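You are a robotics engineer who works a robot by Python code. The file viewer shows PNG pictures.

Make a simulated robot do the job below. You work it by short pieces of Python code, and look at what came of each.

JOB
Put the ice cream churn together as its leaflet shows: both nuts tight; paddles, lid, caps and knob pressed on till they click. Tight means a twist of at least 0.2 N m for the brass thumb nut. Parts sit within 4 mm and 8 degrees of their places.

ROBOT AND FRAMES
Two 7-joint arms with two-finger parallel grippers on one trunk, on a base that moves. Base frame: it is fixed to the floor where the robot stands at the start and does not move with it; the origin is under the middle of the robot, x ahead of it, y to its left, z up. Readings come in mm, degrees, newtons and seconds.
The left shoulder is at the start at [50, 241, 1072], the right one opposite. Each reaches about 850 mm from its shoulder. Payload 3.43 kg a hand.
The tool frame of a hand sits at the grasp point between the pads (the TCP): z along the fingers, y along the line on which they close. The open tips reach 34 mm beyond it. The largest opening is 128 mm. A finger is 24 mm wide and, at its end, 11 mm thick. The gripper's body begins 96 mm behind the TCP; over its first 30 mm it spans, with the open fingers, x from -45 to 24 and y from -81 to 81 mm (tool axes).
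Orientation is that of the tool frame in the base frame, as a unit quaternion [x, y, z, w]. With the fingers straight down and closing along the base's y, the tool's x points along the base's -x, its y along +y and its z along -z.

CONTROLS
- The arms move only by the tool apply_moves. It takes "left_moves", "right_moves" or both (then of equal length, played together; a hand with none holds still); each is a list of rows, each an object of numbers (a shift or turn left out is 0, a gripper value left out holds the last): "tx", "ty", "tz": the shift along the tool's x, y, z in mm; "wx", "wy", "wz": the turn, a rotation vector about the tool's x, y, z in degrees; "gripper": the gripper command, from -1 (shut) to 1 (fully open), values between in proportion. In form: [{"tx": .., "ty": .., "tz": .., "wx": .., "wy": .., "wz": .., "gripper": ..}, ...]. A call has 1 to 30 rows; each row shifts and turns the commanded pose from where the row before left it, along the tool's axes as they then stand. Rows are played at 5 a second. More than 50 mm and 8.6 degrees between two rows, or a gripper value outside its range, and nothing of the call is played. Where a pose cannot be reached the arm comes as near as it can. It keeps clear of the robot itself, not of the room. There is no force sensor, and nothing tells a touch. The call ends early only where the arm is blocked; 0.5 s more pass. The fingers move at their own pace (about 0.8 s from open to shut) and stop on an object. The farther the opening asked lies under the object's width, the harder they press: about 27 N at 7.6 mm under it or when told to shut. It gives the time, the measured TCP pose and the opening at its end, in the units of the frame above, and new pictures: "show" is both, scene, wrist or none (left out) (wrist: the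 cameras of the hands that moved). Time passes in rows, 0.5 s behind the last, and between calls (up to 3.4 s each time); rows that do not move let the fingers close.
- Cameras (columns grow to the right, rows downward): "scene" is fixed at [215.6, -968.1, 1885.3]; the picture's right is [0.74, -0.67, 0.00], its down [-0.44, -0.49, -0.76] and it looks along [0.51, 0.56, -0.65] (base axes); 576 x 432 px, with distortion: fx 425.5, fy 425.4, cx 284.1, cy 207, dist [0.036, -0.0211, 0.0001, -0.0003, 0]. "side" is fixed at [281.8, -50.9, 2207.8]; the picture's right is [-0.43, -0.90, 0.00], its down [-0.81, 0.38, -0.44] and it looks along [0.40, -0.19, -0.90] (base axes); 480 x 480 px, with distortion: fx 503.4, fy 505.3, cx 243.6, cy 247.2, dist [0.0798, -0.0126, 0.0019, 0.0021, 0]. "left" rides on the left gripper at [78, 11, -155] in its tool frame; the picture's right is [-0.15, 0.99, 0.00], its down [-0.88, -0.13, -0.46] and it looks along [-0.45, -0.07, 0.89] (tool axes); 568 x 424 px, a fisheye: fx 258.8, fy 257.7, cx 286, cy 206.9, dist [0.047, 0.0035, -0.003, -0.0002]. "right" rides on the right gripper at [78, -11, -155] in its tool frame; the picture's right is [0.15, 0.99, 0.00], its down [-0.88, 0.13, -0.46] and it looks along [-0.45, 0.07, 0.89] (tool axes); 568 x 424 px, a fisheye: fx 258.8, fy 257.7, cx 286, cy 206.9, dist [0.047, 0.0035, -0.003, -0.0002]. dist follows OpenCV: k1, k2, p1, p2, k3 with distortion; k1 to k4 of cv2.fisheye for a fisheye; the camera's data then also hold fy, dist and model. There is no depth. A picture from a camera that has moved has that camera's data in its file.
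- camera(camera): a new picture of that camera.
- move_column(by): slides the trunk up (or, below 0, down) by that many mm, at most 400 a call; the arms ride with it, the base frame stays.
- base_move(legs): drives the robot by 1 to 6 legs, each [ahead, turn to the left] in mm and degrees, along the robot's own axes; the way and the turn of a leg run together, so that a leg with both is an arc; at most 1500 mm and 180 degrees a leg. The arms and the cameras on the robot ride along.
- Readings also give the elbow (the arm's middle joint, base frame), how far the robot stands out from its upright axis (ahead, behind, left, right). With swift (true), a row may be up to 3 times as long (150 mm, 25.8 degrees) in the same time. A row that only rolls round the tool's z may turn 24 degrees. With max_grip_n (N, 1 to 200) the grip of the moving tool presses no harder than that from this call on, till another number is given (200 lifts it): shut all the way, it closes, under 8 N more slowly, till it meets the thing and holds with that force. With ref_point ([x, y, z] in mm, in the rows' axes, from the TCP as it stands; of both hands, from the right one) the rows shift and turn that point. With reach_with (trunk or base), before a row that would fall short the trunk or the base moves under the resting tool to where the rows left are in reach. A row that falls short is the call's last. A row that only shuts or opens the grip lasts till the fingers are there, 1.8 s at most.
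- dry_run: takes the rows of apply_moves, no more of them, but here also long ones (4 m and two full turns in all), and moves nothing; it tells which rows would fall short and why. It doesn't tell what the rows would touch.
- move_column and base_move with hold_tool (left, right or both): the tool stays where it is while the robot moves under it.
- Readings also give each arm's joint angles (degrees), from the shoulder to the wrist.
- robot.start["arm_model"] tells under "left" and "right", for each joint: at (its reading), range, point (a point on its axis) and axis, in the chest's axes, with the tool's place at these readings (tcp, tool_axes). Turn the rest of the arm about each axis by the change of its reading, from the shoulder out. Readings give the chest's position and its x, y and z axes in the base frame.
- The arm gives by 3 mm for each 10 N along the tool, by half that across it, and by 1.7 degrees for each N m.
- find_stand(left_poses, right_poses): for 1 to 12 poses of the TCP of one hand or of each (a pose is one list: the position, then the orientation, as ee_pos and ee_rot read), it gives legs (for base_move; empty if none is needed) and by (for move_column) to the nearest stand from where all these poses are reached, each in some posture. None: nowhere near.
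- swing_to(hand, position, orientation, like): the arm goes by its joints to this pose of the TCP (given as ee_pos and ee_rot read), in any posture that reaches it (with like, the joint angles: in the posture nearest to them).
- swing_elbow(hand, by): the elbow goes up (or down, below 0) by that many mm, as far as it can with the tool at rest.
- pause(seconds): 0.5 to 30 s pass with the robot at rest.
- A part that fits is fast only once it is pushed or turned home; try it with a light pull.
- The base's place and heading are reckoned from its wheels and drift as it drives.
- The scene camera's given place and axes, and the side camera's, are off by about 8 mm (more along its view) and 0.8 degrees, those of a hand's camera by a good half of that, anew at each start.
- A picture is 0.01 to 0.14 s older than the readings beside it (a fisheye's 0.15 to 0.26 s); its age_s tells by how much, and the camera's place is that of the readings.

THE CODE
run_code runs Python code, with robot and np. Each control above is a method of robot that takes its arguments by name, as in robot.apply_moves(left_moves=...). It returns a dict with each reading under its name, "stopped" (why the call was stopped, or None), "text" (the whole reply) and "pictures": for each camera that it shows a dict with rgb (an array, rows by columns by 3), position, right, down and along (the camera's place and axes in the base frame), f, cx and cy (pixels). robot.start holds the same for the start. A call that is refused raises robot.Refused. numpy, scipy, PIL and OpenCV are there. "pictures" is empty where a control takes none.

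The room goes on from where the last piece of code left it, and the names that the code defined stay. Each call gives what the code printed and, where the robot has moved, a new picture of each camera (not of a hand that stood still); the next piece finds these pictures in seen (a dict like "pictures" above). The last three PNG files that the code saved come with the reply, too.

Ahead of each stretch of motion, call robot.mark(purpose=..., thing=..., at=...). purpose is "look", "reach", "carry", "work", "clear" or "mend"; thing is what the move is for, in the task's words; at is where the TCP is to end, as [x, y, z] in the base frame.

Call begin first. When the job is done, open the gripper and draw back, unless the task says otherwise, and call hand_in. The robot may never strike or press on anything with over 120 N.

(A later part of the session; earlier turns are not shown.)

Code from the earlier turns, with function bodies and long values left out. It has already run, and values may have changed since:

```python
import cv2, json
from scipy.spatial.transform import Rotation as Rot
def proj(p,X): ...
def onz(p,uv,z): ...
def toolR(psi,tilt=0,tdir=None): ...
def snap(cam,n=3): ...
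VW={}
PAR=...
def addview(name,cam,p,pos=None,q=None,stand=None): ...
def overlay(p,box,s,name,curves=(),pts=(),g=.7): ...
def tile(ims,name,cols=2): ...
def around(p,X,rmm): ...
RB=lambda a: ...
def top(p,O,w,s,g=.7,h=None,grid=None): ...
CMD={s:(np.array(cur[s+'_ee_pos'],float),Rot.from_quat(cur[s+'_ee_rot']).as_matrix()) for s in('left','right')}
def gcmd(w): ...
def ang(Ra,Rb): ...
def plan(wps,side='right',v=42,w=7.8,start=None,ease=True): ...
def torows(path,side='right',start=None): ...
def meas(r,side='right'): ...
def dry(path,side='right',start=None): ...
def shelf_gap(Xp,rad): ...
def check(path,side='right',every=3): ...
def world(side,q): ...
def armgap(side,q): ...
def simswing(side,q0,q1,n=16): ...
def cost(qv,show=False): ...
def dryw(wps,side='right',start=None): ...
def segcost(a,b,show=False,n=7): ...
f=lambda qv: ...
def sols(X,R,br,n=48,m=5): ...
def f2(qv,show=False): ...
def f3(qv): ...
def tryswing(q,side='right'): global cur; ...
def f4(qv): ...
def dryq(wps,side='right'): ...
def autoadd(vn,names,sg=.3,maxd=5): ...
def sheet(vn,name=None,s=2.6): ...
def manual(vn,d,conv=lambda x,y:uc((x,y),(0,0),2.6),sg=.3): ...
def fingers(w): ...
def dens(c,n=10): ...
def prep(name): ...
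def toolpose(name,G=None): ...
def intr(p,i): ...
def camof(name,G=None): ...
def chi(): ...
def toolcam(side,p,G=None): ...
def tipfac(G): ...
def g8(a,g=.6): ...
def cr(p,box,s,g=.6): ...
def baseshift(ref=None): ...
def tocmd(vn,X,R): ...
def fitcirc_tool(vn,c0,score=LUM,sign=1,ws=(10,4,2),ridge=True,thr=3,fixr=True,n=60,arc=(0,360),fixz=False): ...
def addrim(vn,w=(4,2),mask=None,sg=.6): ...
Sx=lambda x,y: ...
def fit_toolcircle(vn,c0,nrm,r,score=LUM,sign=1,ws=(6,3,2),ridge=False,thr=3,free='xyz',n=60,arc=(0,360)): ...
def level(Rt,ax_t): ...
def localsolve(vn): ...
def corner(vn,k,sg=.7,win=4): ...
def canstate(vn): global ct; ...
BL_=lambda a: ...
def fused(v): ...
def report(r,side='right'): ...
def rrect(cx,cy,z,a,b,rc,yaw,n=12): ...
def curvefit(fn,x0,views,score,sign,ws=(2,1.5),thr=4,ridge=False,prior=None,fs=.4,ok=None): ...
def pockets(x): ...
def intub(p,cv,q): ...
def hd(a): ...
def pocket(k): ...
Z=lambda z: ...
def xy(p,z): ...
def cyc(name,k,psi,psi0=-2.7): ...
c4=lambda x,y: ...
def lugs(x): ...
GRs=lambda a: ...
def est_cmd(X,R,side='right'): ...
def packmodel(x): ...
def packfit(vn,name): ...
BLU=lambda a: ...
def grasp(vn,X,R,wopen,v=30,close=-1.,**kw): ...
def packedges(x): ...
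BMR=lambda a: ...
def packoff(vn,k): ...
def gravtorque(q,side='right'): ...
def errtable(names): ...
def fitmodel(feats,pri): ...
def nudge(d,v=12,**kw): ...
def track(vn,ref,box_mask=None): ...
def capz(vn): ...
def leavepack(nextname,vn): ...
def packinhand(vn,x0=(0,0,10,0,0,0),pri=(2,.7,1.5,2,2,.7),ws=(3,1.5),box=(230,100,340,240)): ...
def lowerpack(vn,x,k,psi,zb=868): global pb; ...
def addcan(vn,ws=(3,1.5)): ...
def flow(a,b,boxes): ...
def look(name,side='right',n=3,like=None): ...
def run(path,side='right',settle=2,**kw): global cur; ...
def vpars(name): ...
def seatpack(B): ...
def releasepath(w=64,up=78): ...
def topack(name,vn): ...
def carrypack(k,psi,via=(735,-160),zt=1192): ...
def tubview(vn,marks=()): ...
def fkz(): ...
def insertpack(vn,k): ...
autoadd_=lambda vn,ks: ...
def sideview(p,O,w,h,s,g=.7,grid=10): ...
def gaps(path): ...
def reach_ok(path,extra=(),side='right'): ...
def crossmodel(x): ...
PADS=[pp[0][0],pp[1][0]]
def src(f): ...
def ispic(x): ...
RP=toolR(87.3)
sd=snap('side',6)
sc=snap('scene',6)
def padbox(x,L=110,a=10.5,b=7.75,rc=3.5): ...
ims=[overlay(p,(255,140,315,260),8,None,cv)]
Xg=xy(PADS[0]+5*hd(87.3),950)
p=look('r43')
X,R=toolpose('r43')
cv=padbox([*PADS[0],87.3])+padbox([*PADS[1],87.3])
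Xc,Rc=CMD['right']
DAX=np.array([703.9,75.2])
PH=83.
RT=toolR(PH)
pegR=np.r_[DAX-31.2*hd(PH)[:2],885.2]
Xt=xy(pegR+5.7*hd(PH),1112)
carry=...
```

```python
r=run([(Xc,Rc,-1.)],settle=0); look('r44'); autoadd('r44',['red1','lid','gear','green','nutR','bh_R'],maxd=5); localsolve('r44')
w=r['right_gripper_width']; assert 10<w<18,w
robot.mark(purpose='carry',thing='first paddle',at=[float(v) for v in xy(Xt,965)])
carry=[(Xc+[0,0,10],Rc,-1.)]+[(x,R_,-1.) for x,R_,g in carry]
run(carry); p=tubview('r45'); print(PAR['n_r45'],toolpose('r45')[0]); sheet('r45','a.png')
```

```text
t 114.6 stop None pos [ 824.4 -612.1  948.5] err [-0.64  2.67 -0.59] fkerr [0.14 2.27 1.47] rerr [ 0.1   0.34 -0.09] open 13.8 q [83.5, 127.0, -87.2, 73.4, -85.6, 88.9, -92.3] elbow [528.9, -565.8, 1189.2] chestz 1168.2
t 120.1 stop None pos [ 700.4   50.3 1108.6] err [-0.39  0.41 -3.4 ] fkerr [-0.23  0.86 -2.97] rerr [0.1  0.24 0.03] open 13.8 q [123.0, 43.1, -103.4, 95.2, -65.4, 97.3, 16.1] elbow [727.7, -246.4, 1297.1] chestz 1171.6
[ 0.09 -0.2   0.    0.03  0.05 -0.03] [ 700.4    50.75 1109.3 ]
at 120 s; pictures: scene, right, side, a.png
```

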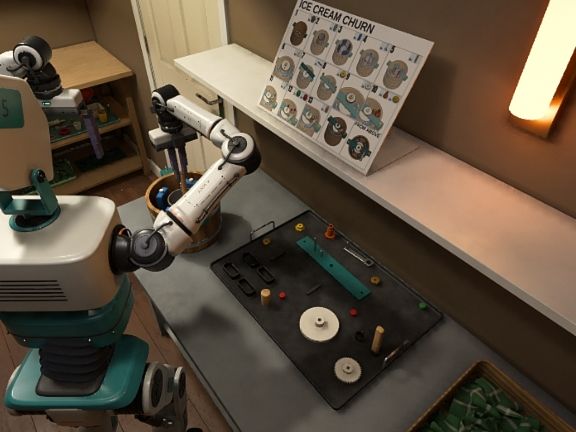

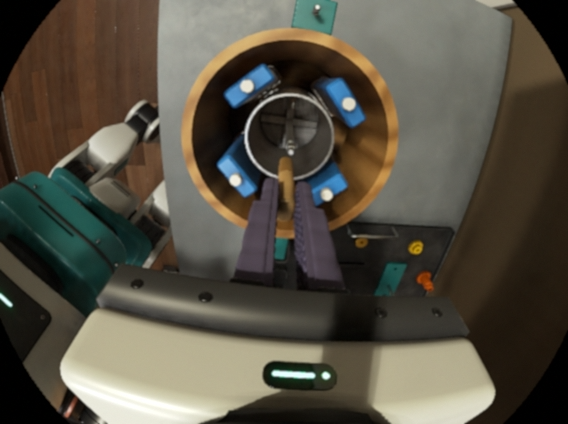

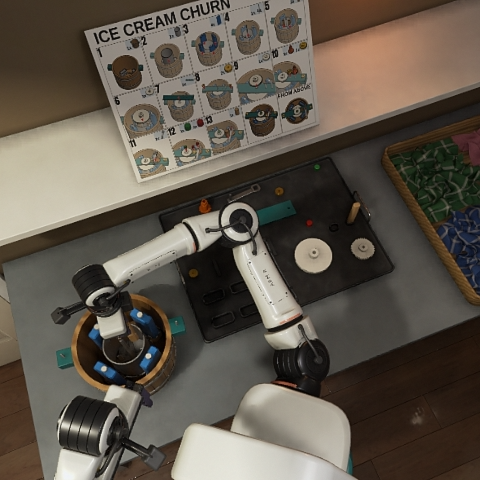

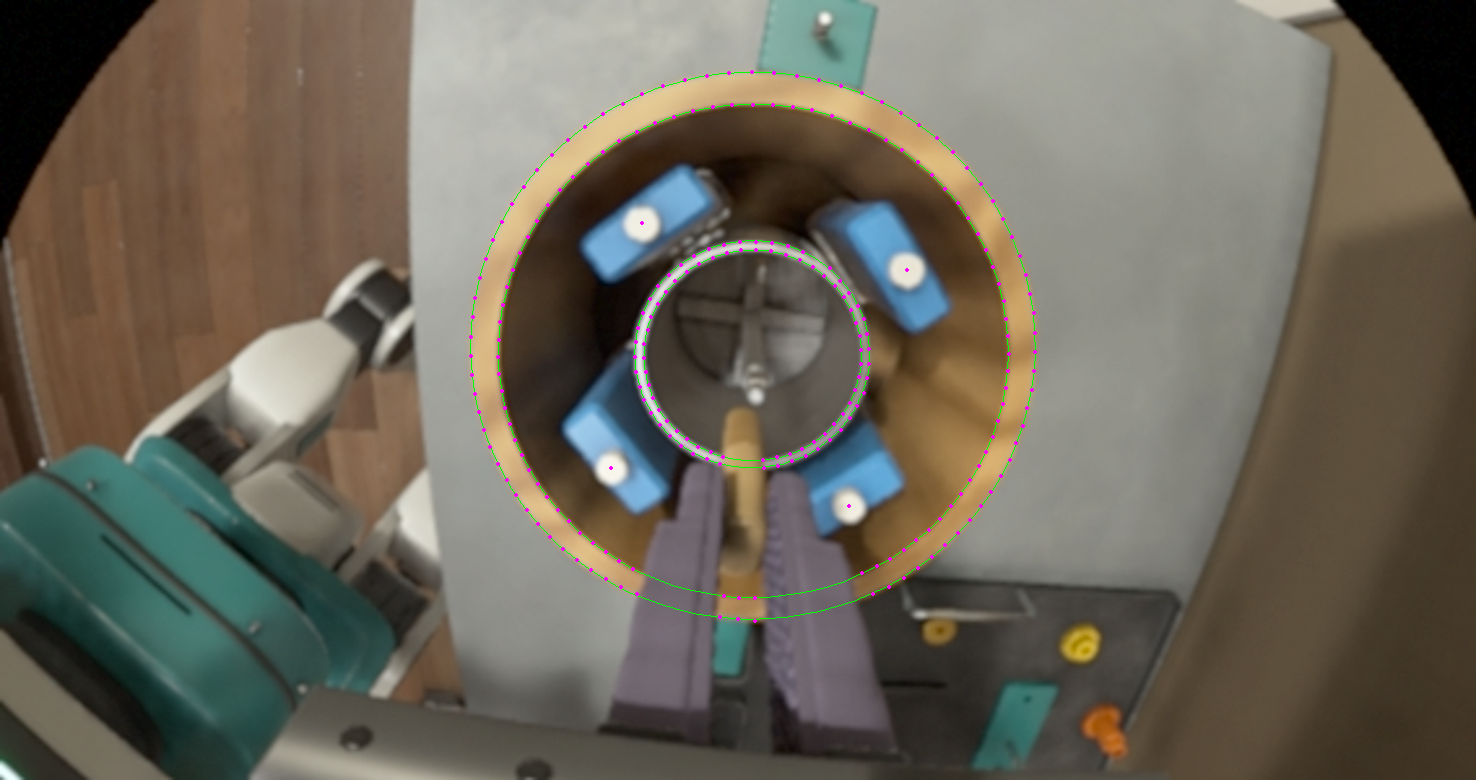

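```python
X44,R44=toolpose('r44'); X45,R45=toolpose('r45')
ptop=R44.T@(PADS[0]-X44); print('paddle top in tool',ptop, X44)
def padtool(c,d,L=110,a=10.5,b=7.75):
    # c: top centre in tool frame, d: tilt (dx/dz, dy/dz)
    t=rrect(c[0],c[1],c[2],a,b,3.5,0); return [t,t+np.array([d[0]*L,d[1]*L,L])]
ims=[]
for vn in ['r44','r45']:
    q=toolcam('right',VW[vn]['p']); ims.append(overlay(q,(265,145,305,230),12,None,padtool(ptop,(0,0))))
p=camof('r45')
def pegs(ax=DAX,ph=PH,z=885.2,r=31.2):
    return [rrect(*(ax+s*r*hd(ph)[:2]),zz,5,2,1,ph) for s in(1,-1) for zz in (z,841.2)]
ims.append(overlay(p,(270,95,310,180),12,None,pegs(),g=.55))
tile(ims,'a.png',3)
```

```text
paddle top in tool [-5.82 -0.55 14.82] [ 824.51 -612.53  949.32]
at 120 s; pictures: a.png
```

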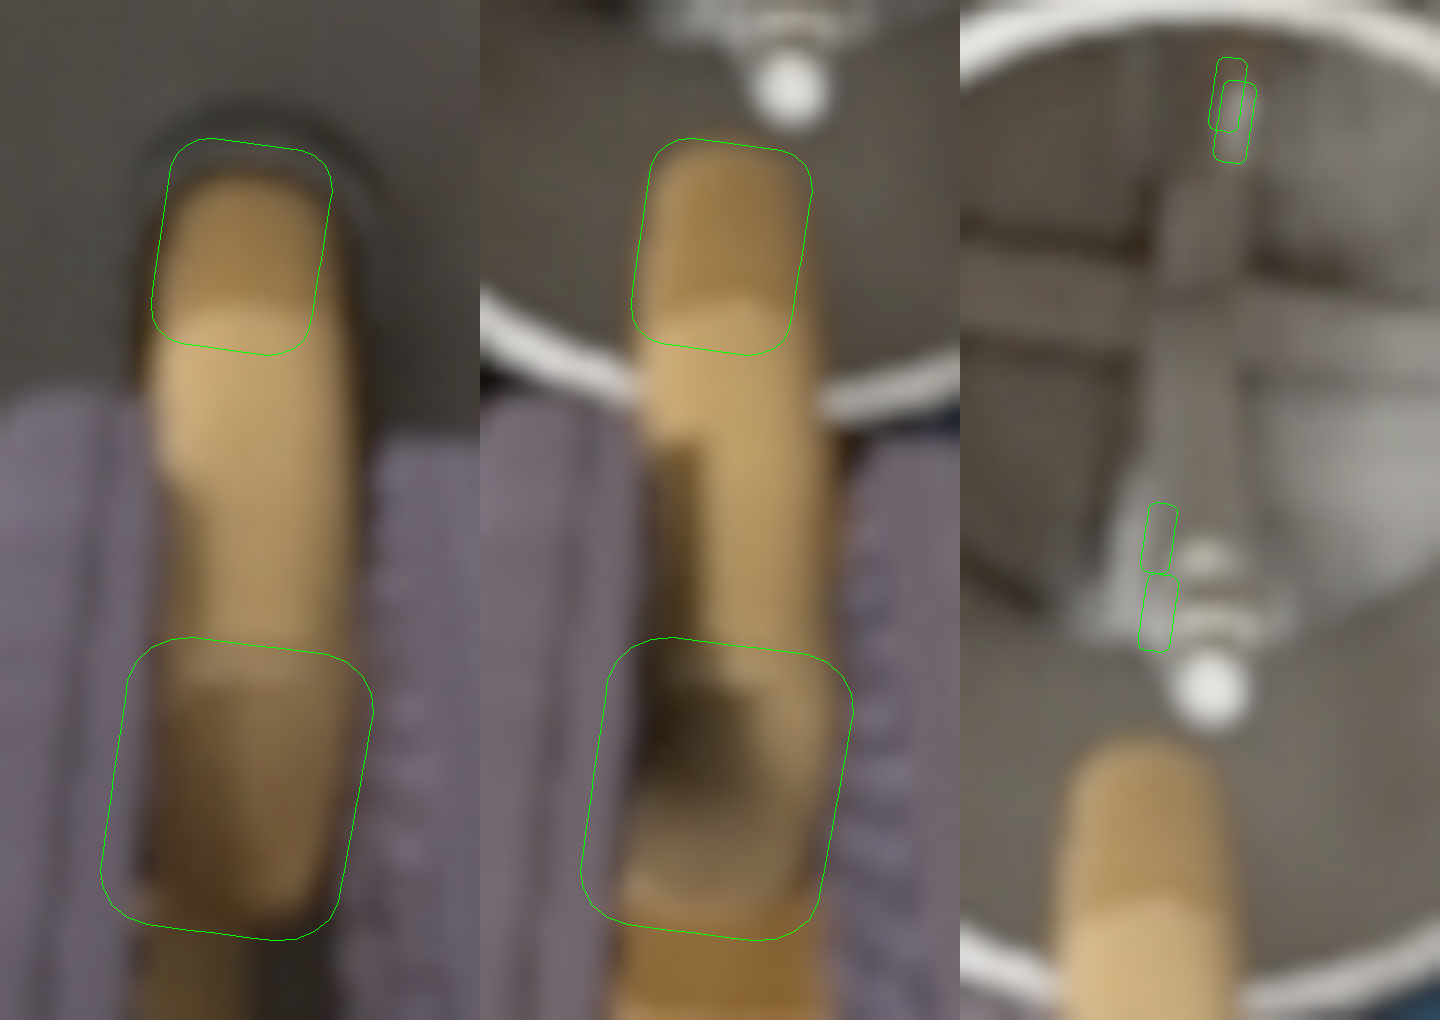

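```python
def topo(p,O,w,s,curves=(),g=.6,h=None,grid=None,con=None):
    a=top(p,O,w,s,g,h,grid).copy()
    if con: a=np.clip((a.astype(float)-con[0])*255/(con[1]-con[0]),0,255).astype(np.uint8)
    H_,W_=a.shape[:2]
    for cv in curves:
        X=onz(p,proj(p,cv),O[2]); q=np.c_[(W_-1)/2-(X[:,1]-O[1])*s,(H_-1)/2-(X[:,0]-O[0])*s]
        cv2.polylines(a,[np.round(q*16).astype(np.int32)],False,(0,255,0),1,cv2.LINE_AA,4)
    return a
tile([topo(camof(v),np.r_[DAX,885.2],100,12,pegs(),h=36,con=(50,190)) for v in ['r40','r41','r45']],'a.png',1)
for v in ['r39','r40','r41','r45']: print(v,camof(v)['position'])
```

```text
r39 [ 757.17  145.04 1147.17]
r40 [ 760.04  143.28 1139.81]
r41 [ 708.92   78.72 1251.47]
r45 [ 698.62  138.18 1268.08]
at 120 s; pictures: a.png
```

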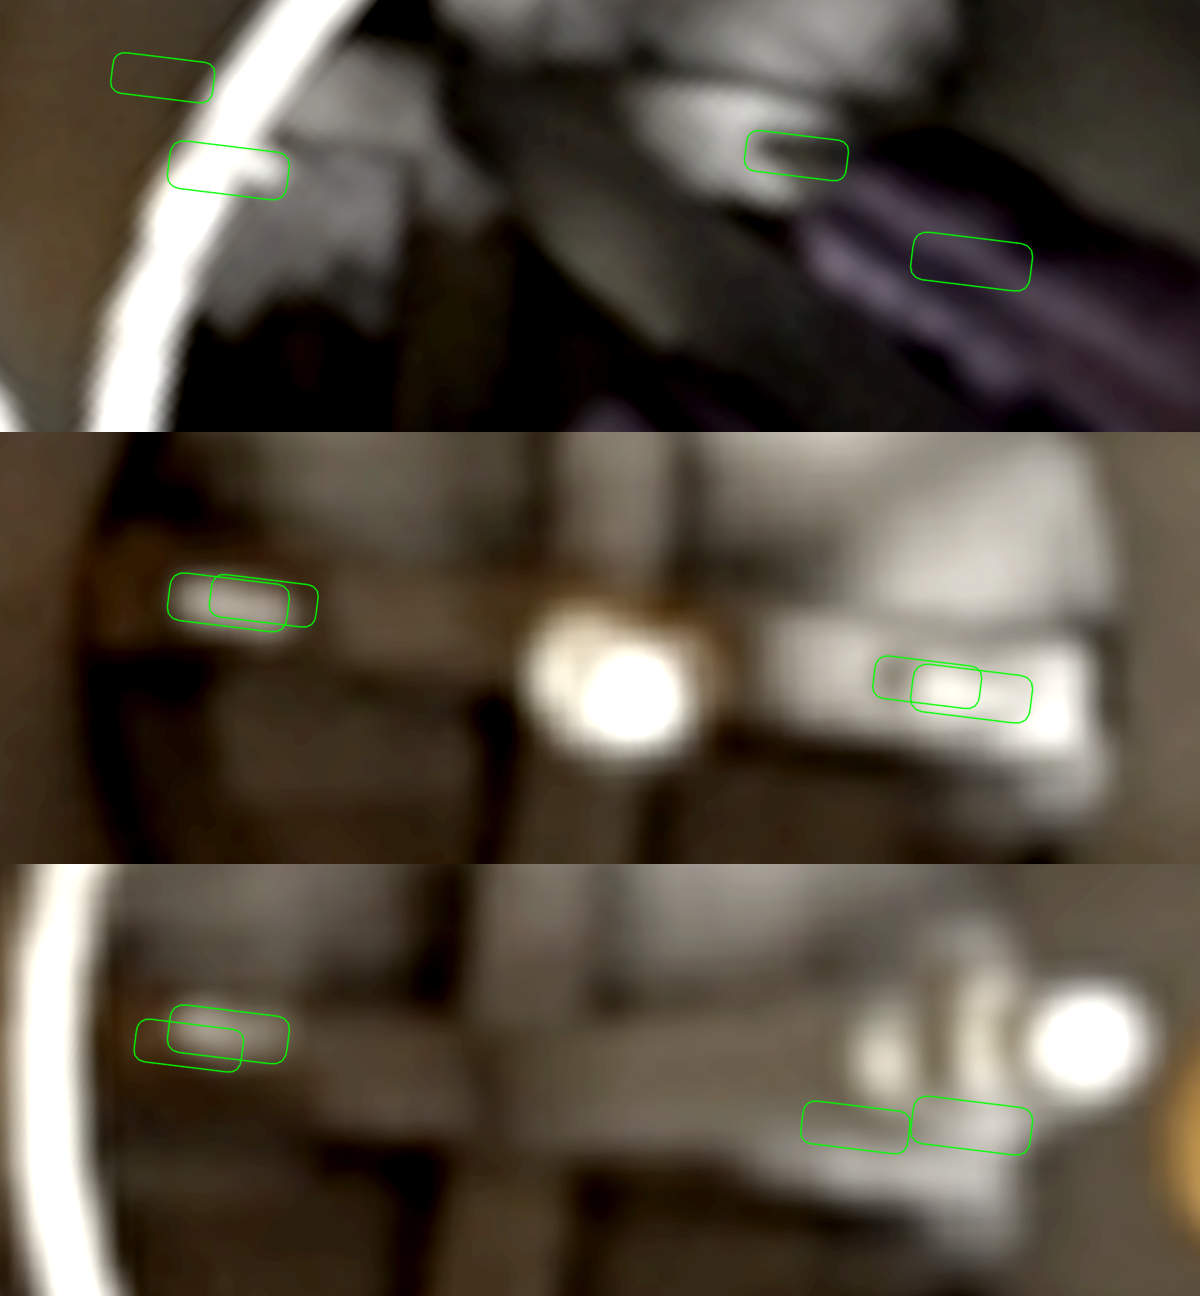

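```python
pegR=np.array([700.2,44.6,885.2]); pegL=np.array([707.6,105.9,885.2]); pb=np.array([-6.2,-.3,125.])
Xt=pegR+[0,0,5]-RT@pb; Xc,Rc=tocmd('r45',Xt,RT); print(Xt,Xc)
Xc[2]=Xt[2]+0.5
run(plan([(xy(Xc,1075),Rc),(Xc,Rc)],v=26)); p=tubview('r46'); X,R=toolpose('r46'); print(PAR['n_r46'],'bottom-peg',X+R@pb-pegR,Rot.from_matrix(R@RT.T).as_rotvec(degrees=True))
def padw(vn,c=(-6.2,-.3,14.8)):
    X,R=toolpose(vn); return [cv@R.T+X for cv in padtool(c,(0,0))]
tile([overlay(p,(255,85,325,230),7,None,pegs()+padw('r46'),g=.55),overlay(p,(255,85,325,230),7,None,[],g=.55)],'a.png')
```

```text
[ 701.25   50.72 1015.2 ] [ 701.65   49.85 1017.9 ]
t 121.8 stop None pos [ 701.4   48.2 1013.7] err [-0.25 -1.65 -2.  ] fkerr [-0.88 -0.49 -2.38] rerr [-0.17  0.09  0.03] open 13.8 q [115.2, 45.6, -108.6, 102.7, -73.2, 86.5, 18.8] elbow [742.2, -247.3, 1262.5] chestz 1170.7
[ 0.2   0.88 -0.16  0.14  0.15  0.04] bottom-peg [-0.23 -1.11  3.1 ] [-0.11  0.04  0.08]
at 122 s; pictures: scene, right, side, a.png
```

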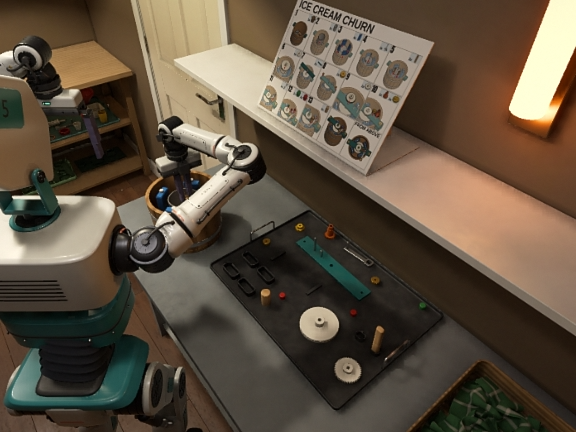

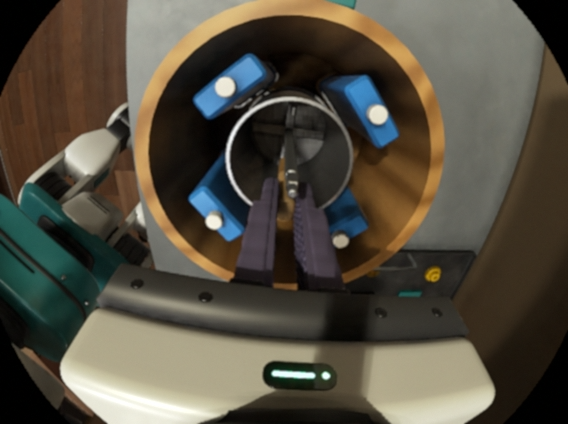

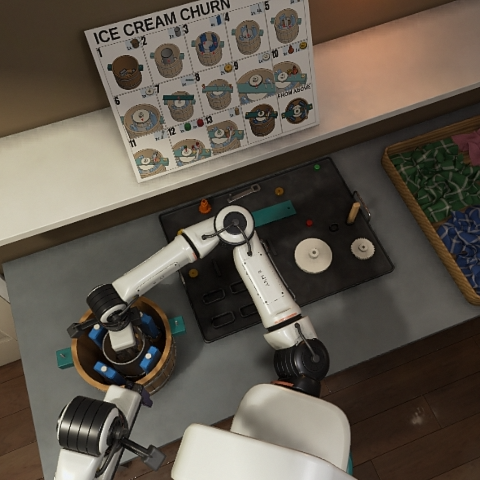

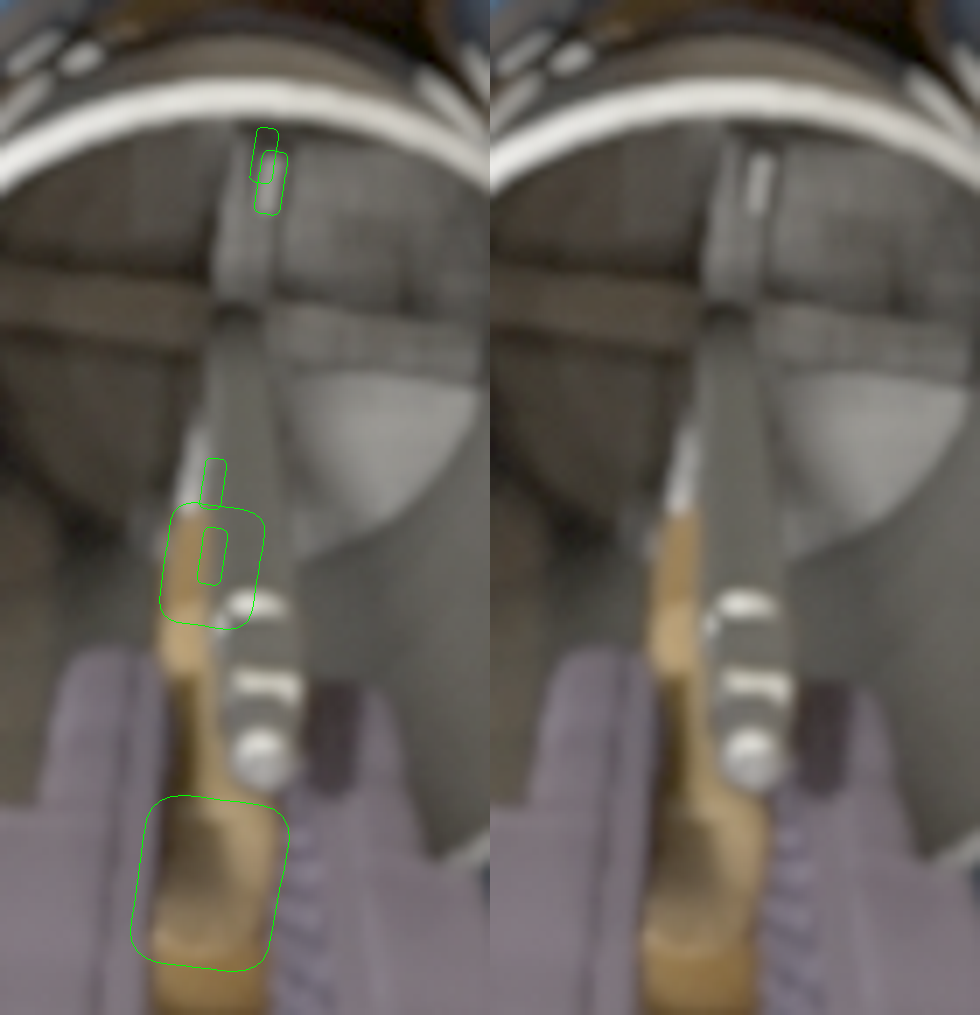

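```python
robot.mark(purpose='work',thing='first paddle onto its peg',at=[701.3,50.7,966.])
Xc,Rc=CMD['right']
run([(Xc+[.2,1.1,-1.5],Rc,-1.),(Xc+[.2,1.1,-8],Rc,-1.),(Xc+[.2,1.1,-16],Rc,-1.)])
def padcheck(vn,peg,RT):
    p=tubview(vn); X,R=toolpose(vn); print('fkz',round(fkz(),1),'bottom-peg',X+R@pb-peg,Rot.from_matrix(R@RT.T).as_rotvec(degrees=True))
    tile([overlay(p,(255,85,325,230),6,None,pegs()+padw(vn),g=.55),overlay(p,(255,85,325,230),6,None,[],g=.55)],'a.png')
padcheck('r47',pegR,RT)
```

```text
t 122.9 stop None pos [699.8  50.2 997.7] err [-2.05 -0.75 -2.  ] fkerr [-1.02 -0.3  -1.63] rerr [-0.17  0.09  0.03] open 13.8 q [114.8, 45.3, -110.8, 103.2, -74.0, 83.9, 19.0] elbow [740.8, -244.7, 1259.0] chestz 1170.3
fkz -1.6 bottom-peg [ -0.17   0.05 -13.05] [-0.11  0.01  0.09]
at 123 s; pictures: scene, right, side, a.png
```

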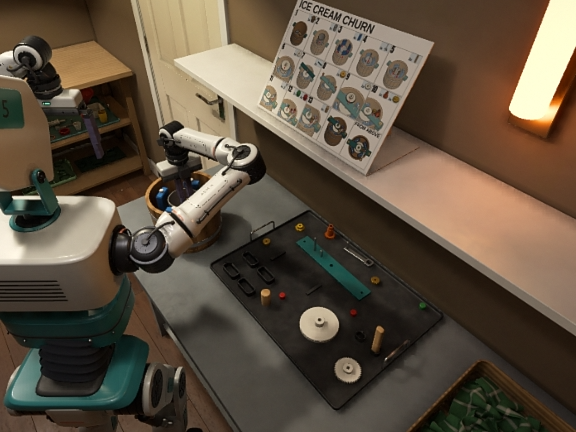

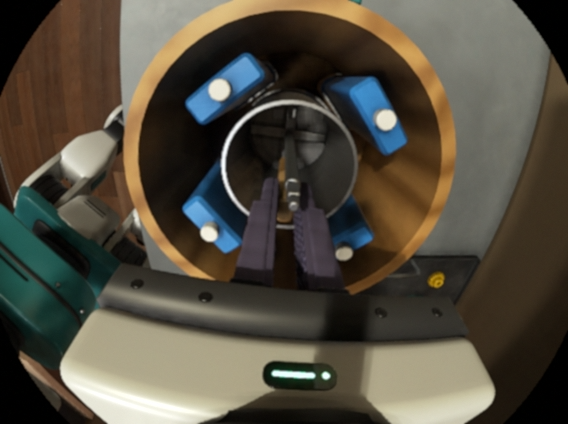

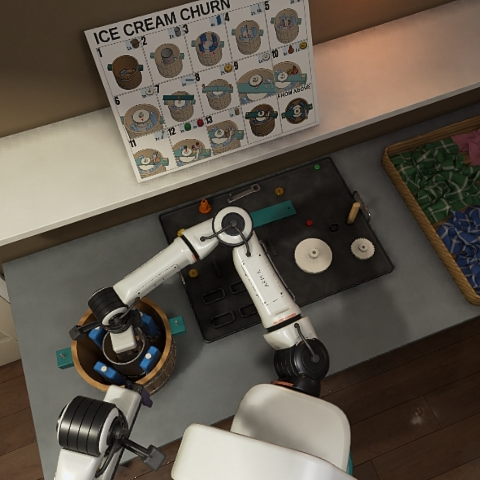

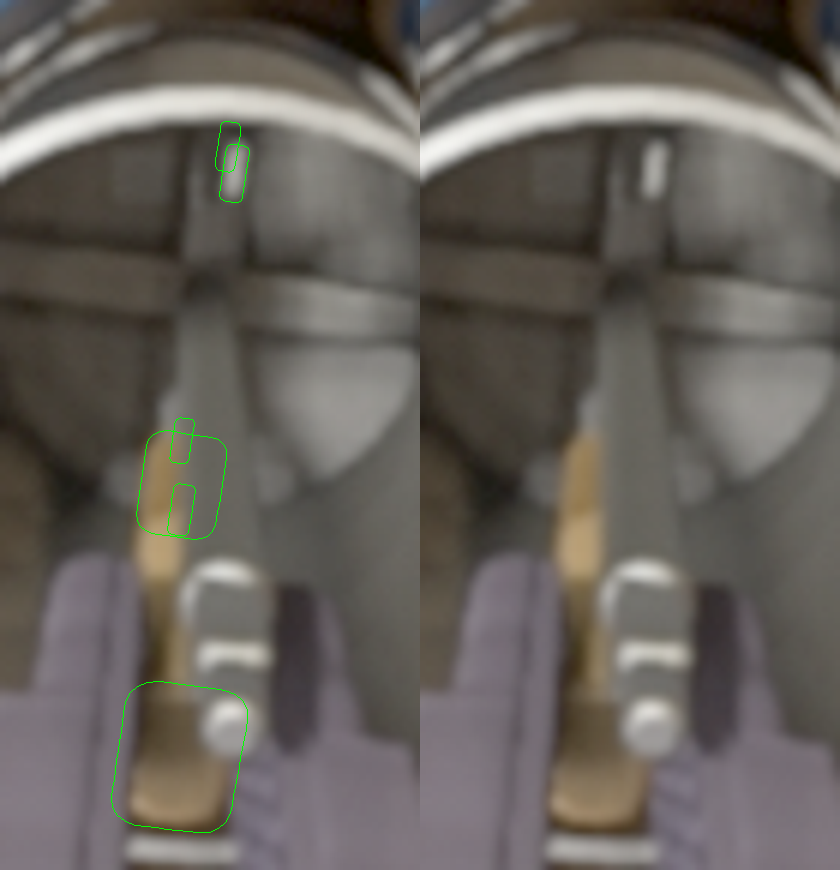

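```python
Xc,Rc=CMD['right']
run([(Xc+[.1,0,-d],Rc,-1.) for d in (10,20,27,31,34)])
padcheck('r48',pegR,RT)
```

```text
t 124.4 stop None pos [701.   51.9 967.5] err [-0.95  0.95  1.8 ] fkerr [-0.79 -0.01  1.61] rerr [-0.1   0.    0.03] open 13.8 q [111.5, 45.4, -112.0, 104.0, -77.1, 80.7, 19.8] elbow [748.2, -244.1, 1250.6] chestz 1170.4
fkz 1.6 bottom-peg [ -0.13   0.83 -43.3 ] [-0.04 -0.12  0.1 ]
at 124 s; pictures: scene, right, side, a.png
```

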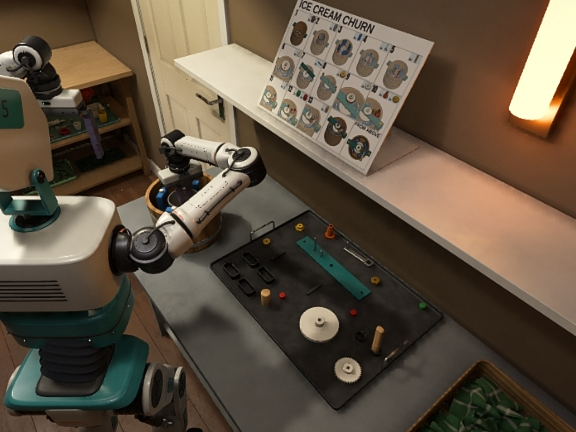

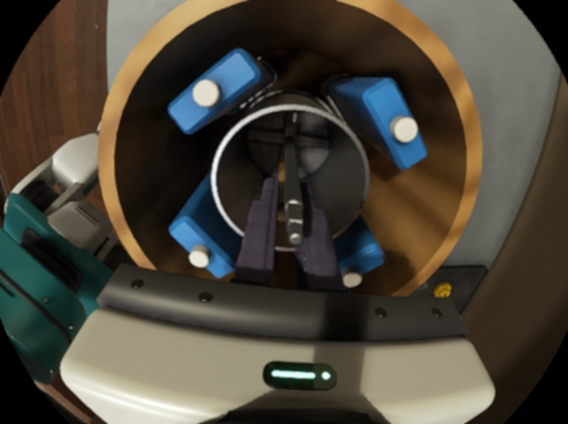

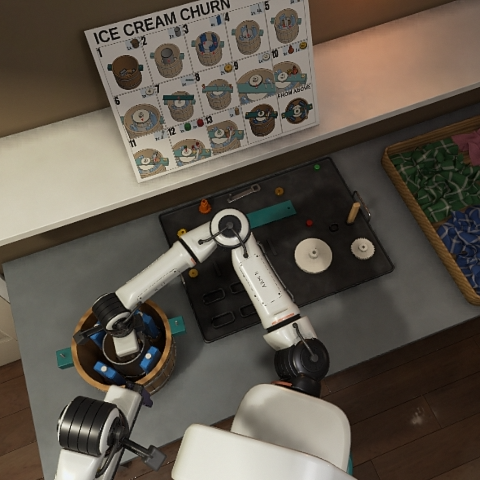

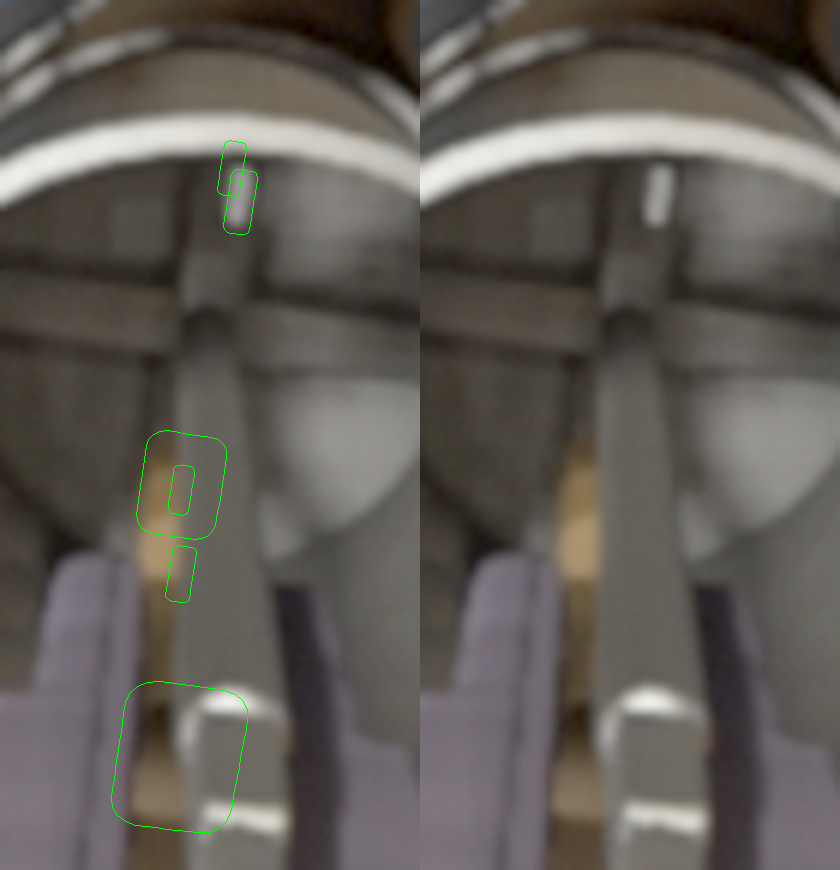

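```python
Xc,Rc=CMD['right']
run([(Xc+[0,-.3,-d],Rc,-1.) for d in (3,6)])
padcheck('r49',pegR,RT)
```

```text
t 125.3 stop None pos [701.2  51.9 967.4] err [-0.75  1.25  7.7 ] fkerr [-0.1   0.75  7.08] rerr [-0.1   0.    0.03] open 13.8 q [111.3, 45.3, -111.9, 103.7, -77.1, 80.8, 19.6] elbow [746.4, -241.3, 1245.9] chestz 1170.8
fkz 7.1 bottom-peg [ -0.03   0.84 -43.38] [-0.06 -0.09  0.1 ]
at 125 s; pictures: scene, side, a.png
```

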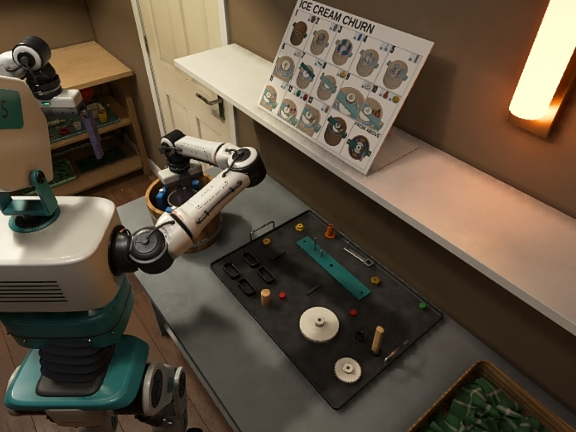

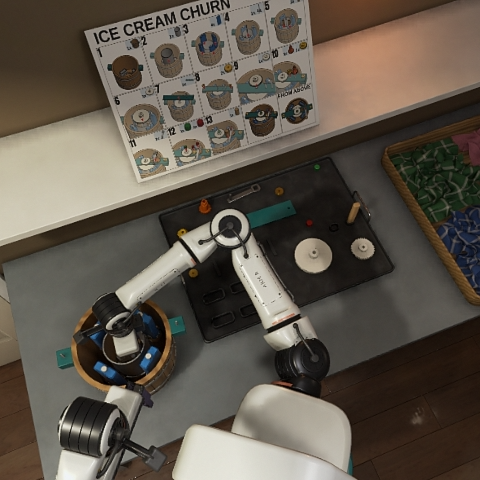

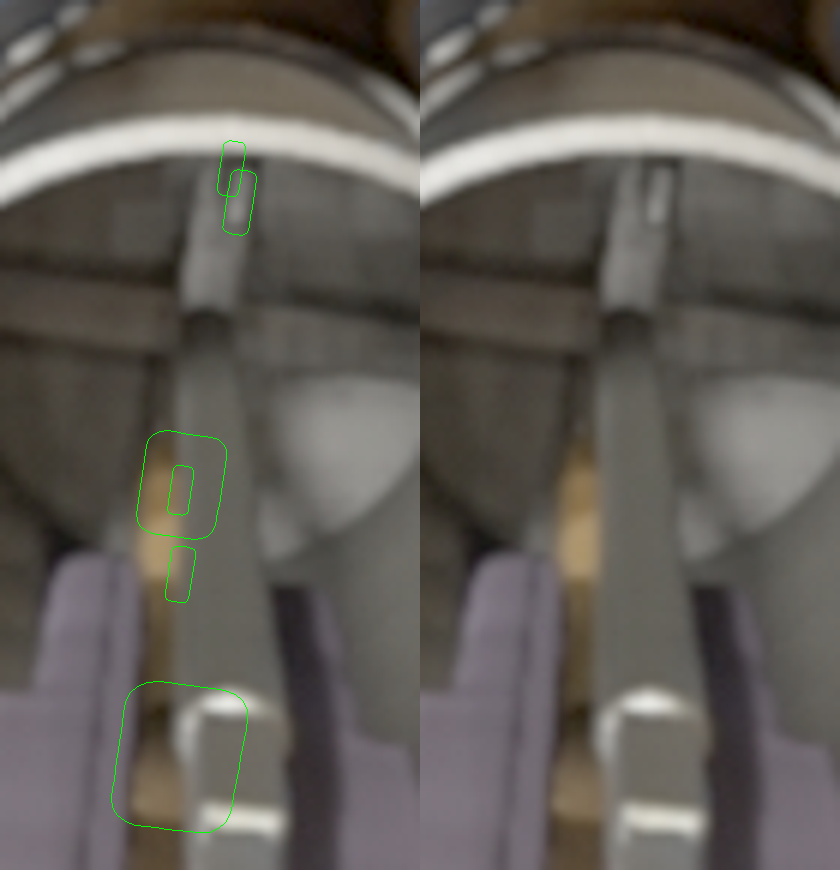

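```python
robot.mark(purpose='work',thing='light pull on first paddle',at=[701.3,51.,971.5])
Xc,Rc=CMD['right']; Xseat=Xc.copy()
run([(Xc+[0,0,d],Rc,-1.) for d in (8,14.5)])
padcheck('r50',pegR,RT)
tile([overlay(camof(v),(265,165,325,265),8,None,[],g=.55) for v in ('r49','r50')],'a.png')
```

```text
t 126.2 stop None pos [701.9  50.3 972.4] err [-0.05 -0.35 -1.8 ] fkerr [-0.5  -1.44 -1.37] rerr [-0.25  0.18  0.03] open 13.8 q [111.9, 45.7, -111.5, 104.0, -76.6, 81.6, 19.6] elbow [746.8, -244.3, 1251.9] chestz 1170.4
fkz -1.4 bottom-peg [  0.23  -1.16 -39.04] [-0.21  0.01  0.12]
at 126 s; pictures: scene, right, side, a.png
```

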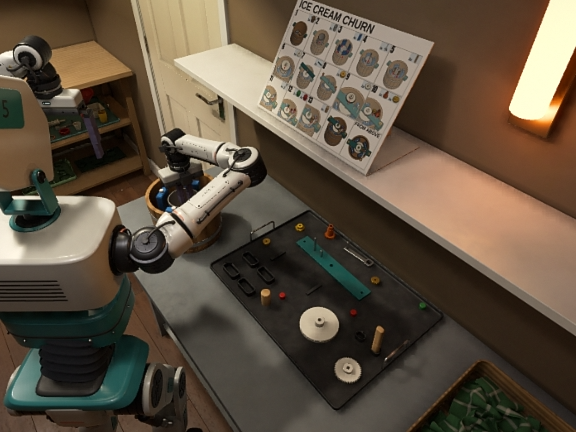

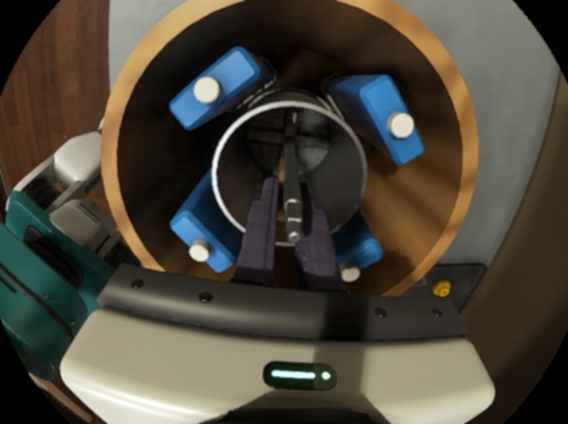

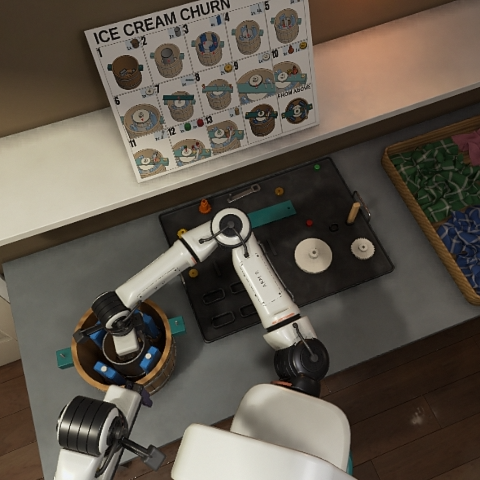

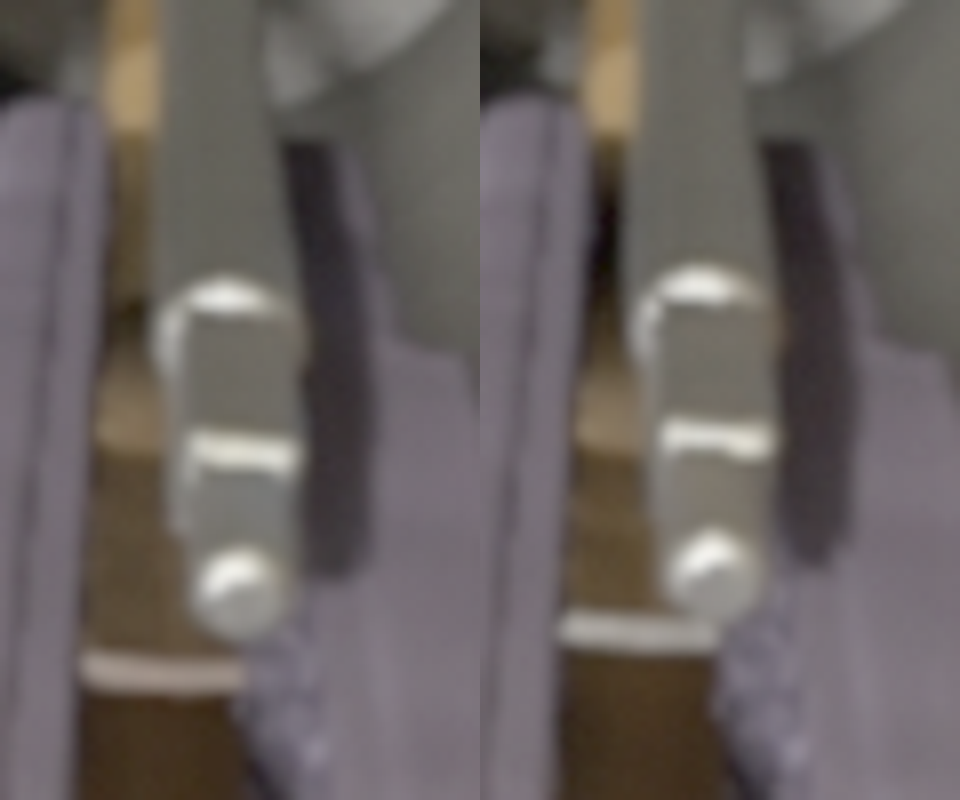

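```python
pts_={'top':[703.9,75.2,1034.5],'sq':[704.3,78.7,1022],'cross':[703.9,75.2,841.2],'pegL':pegL}
for k,X in pts_.items(): print(k,proj(camof('r49'),np.array(X)),proj(camof('r50'),np.array(X))-proj(camof('r49'),np.array(X)))
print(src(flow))
tile([overlay(camof(v),(245,100,335,170),7,None,[],g=.5) for v in ('r48','r49','r50')],'a.png',2)
```

```text
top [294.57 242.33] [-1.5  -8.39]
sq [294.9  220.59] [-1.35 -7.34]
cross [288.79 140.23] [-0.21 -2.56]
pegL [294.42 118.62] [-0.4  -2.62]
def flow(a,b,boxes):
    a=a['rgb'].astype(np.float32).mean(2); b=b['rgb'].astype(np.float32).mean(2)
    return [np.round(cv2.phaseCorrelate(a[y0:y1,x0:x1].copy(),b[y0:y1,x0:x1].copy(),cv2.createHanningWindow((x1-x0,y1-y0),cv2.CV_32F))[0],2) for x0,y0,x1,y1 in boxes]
at 126 s; pictures: a.png
```

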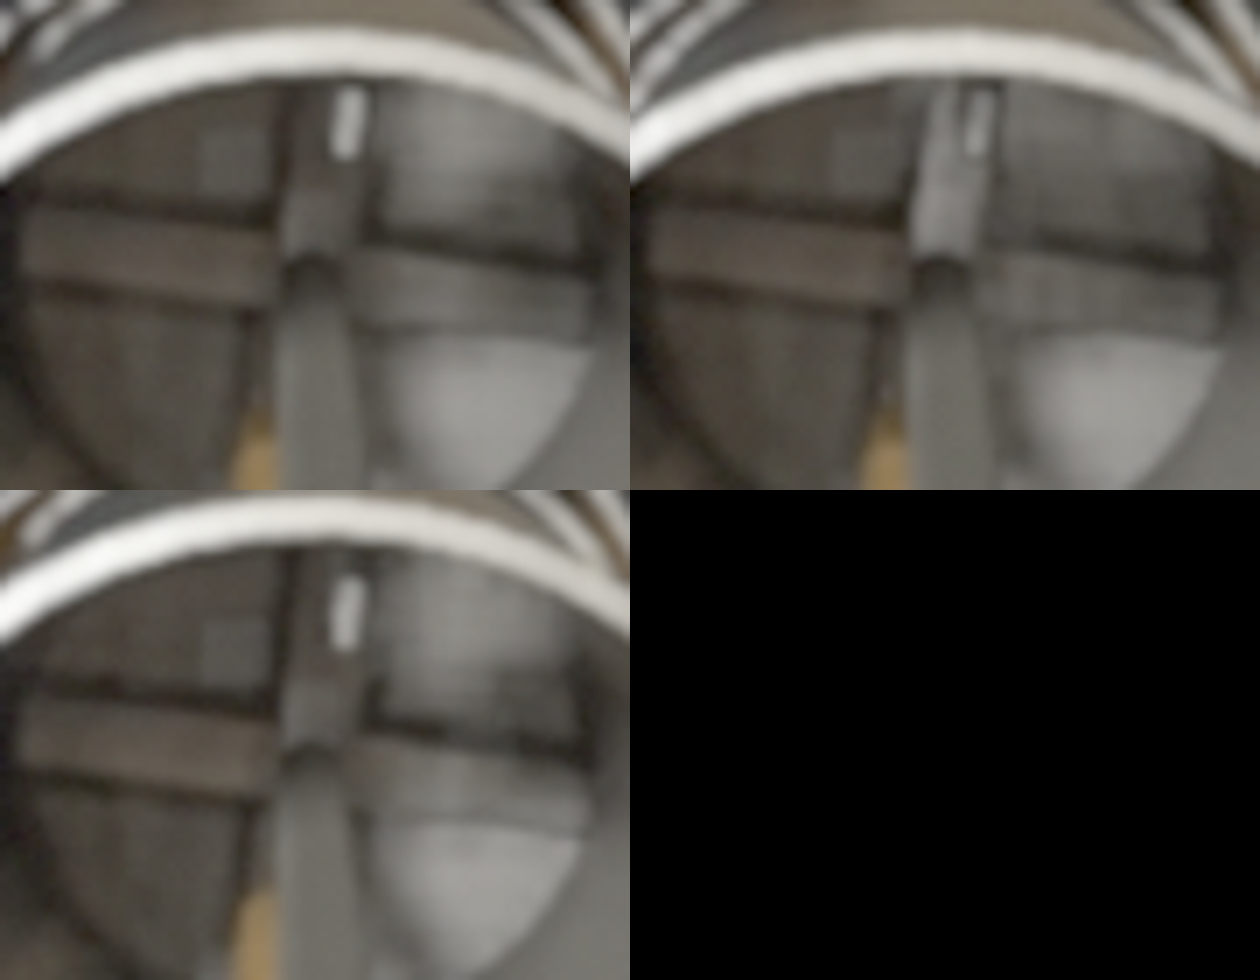

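```python
Xc,Rc=CMD['right']
robot.mark(purpose='clear',thing='first paddle',at=[701.,45.,1070.])
Xd=Xc+[-.1,.6,-6.3]
run([(Xd,Rc,-1.),(Xd,Rc,-1.),(Xd,Rc,gcmd(23))],settle=1)
padcheck('r51',pegR,RT)
PADS[1]=np.array([821.2,-673.2,934.])
Xh=xy(PADS[1]-6*hd(87.3),980)+[1.2,-2.5,-2]
path=plan([(xy(Xd,1010)+[0,-1,0],Rc,23),(xy(Xd,1058)+[1,-8,0],Rc,23),((712,-60,1078),toolR(84),26),((730,-170,1068),toolR(85),30),((770,-450,1005),toolR(86.5),32),(Xh+[-6,30,2],RP),(Xh,RP,32)])
gaps(path); reach_ok(path,[(xy(Xh,950),RP)])
```

```text
t 127.3 stop None pos [700.4  51.6 965.5] err [-1.45  0.35 -2.4 ] fkerr [-0.68 -0.95 -1.82] rerr [-0.17  0.09  0.03] open 22.6 q [111.1, 45.5, -111.7, 104.0, -77.3, 80.9, 19.8] elbow [748.0, -244.2, 1250.3] chestz 1170.5
fkz -1.8 bottom-peg [  0.33   0.8  -44.37] [-0.05 -0.08 -0.01]
rows 21 shelf/wall gaps: hand 76 wrist 20
every row is in reach
at 127 s; pictures: scene, right, side, a.png
```

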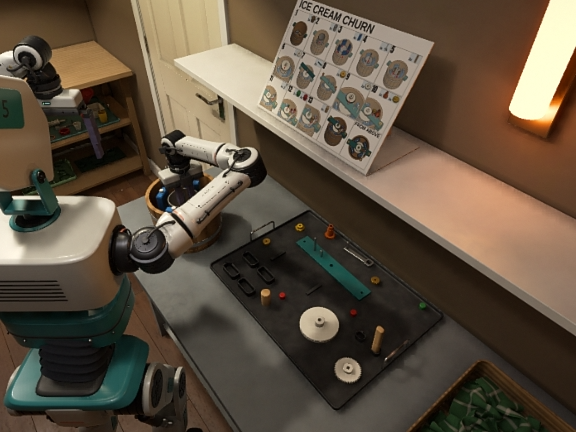

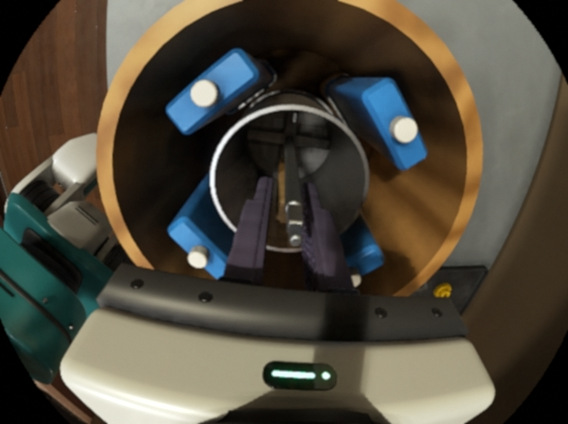

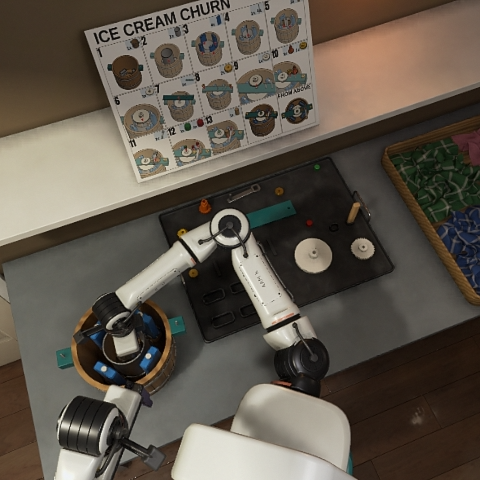

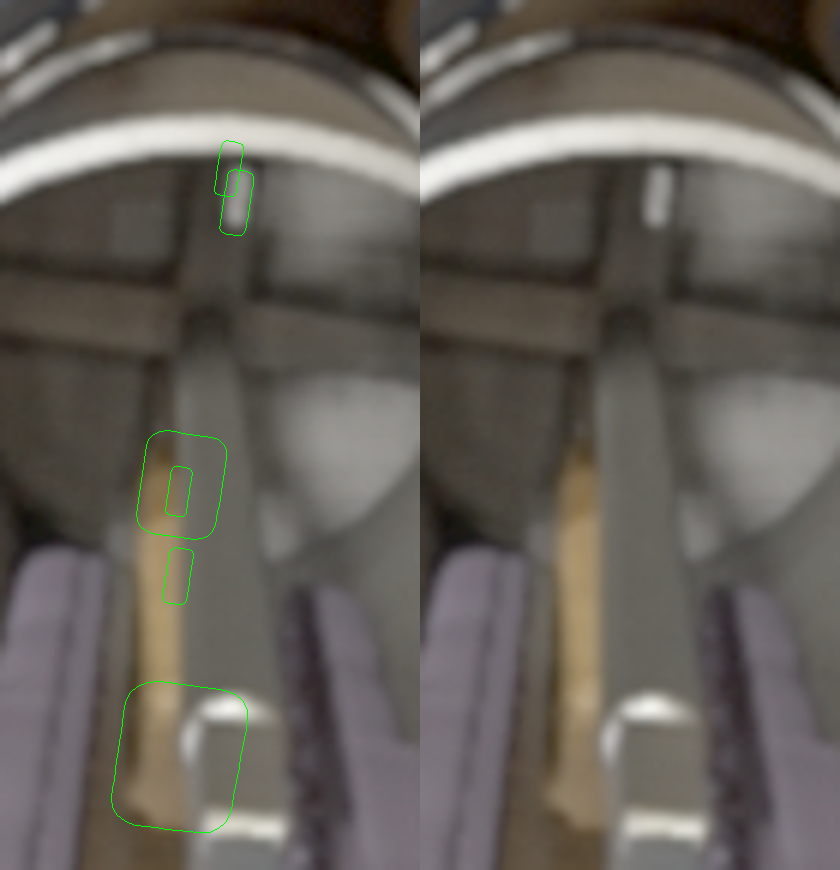

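```python
Xg=xy(PADS[1]-6*hd(87.3),949.5); e=toolpose('r43')[0]-VW['r43']['cmd'][0]; Xc=Xg-e; Rc2=tocmd('r43',Xg,RP)[1]
path=plan([(xy(Xd,1010)+[0,-1,0],Rc,23),(xy(Xd,1058)+[1,-8,0],Rc,23),((712,-60,1078),toolR(84),26),((730,-170,1068),toolR(85),30),((770,-470,1005),toolR(86.5),32),(xy(Xc,984)+[-6,34,0],Rc2),(xy(Xc,977),Rc2,32)])
path+=plan([(Xc,Rc2,30)],start=(path[-1][0],path[-1][1]),v=14,ease=False); path=[(x,R_,g if i<len(path)-2 else gcmd(31)) for i,(x,R_,g) in enumerate(path)]
robot.mark(purpose='reach',thing='second paddle',at=[float(v) for v in Xg])
run(path); p=look('r52'); print(autoadd('r52',['red1','red2','lid','gear','green','nutR','bh_R','bh_mid'],maxd=5)); localsolve('r52'); X,R=toolpose('r52'); print(PAR['n_r52'],X,X-Xg,Rot.from_matrix(R@RP.T).as_rotvec(degrees=True))
overlay(camof('r52'),(245,135,335,235),8,'a.png',padbox([*PADS[1],87.3]))
```

```text
t 133.0 stop None pos [ 819.1 -682.3  948.1] err [-2.52 -0.89 -1.38] fkerr [-1.95 -0.86  0.56] rerr [-0.07  0.27 -0.04] open 30.8 q [85.6, 123.9, -87.7, 55.7, -87.4, 90.2, -107.4] elbow [543.1, -562.7, 1185.3] chestz 1168.5
['red1', 'gear', 'green', 'nutR', 'bh_R']
[-0.43 -1.3  -0.14 -0.1   0.04  0.01] [ 818.59 -683.27  949.  ] [-2.33 -4.07 -0.5 ] [-0.14  0.01  0.14]
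at 133 s; pictures: scene, right, side, a.png
```

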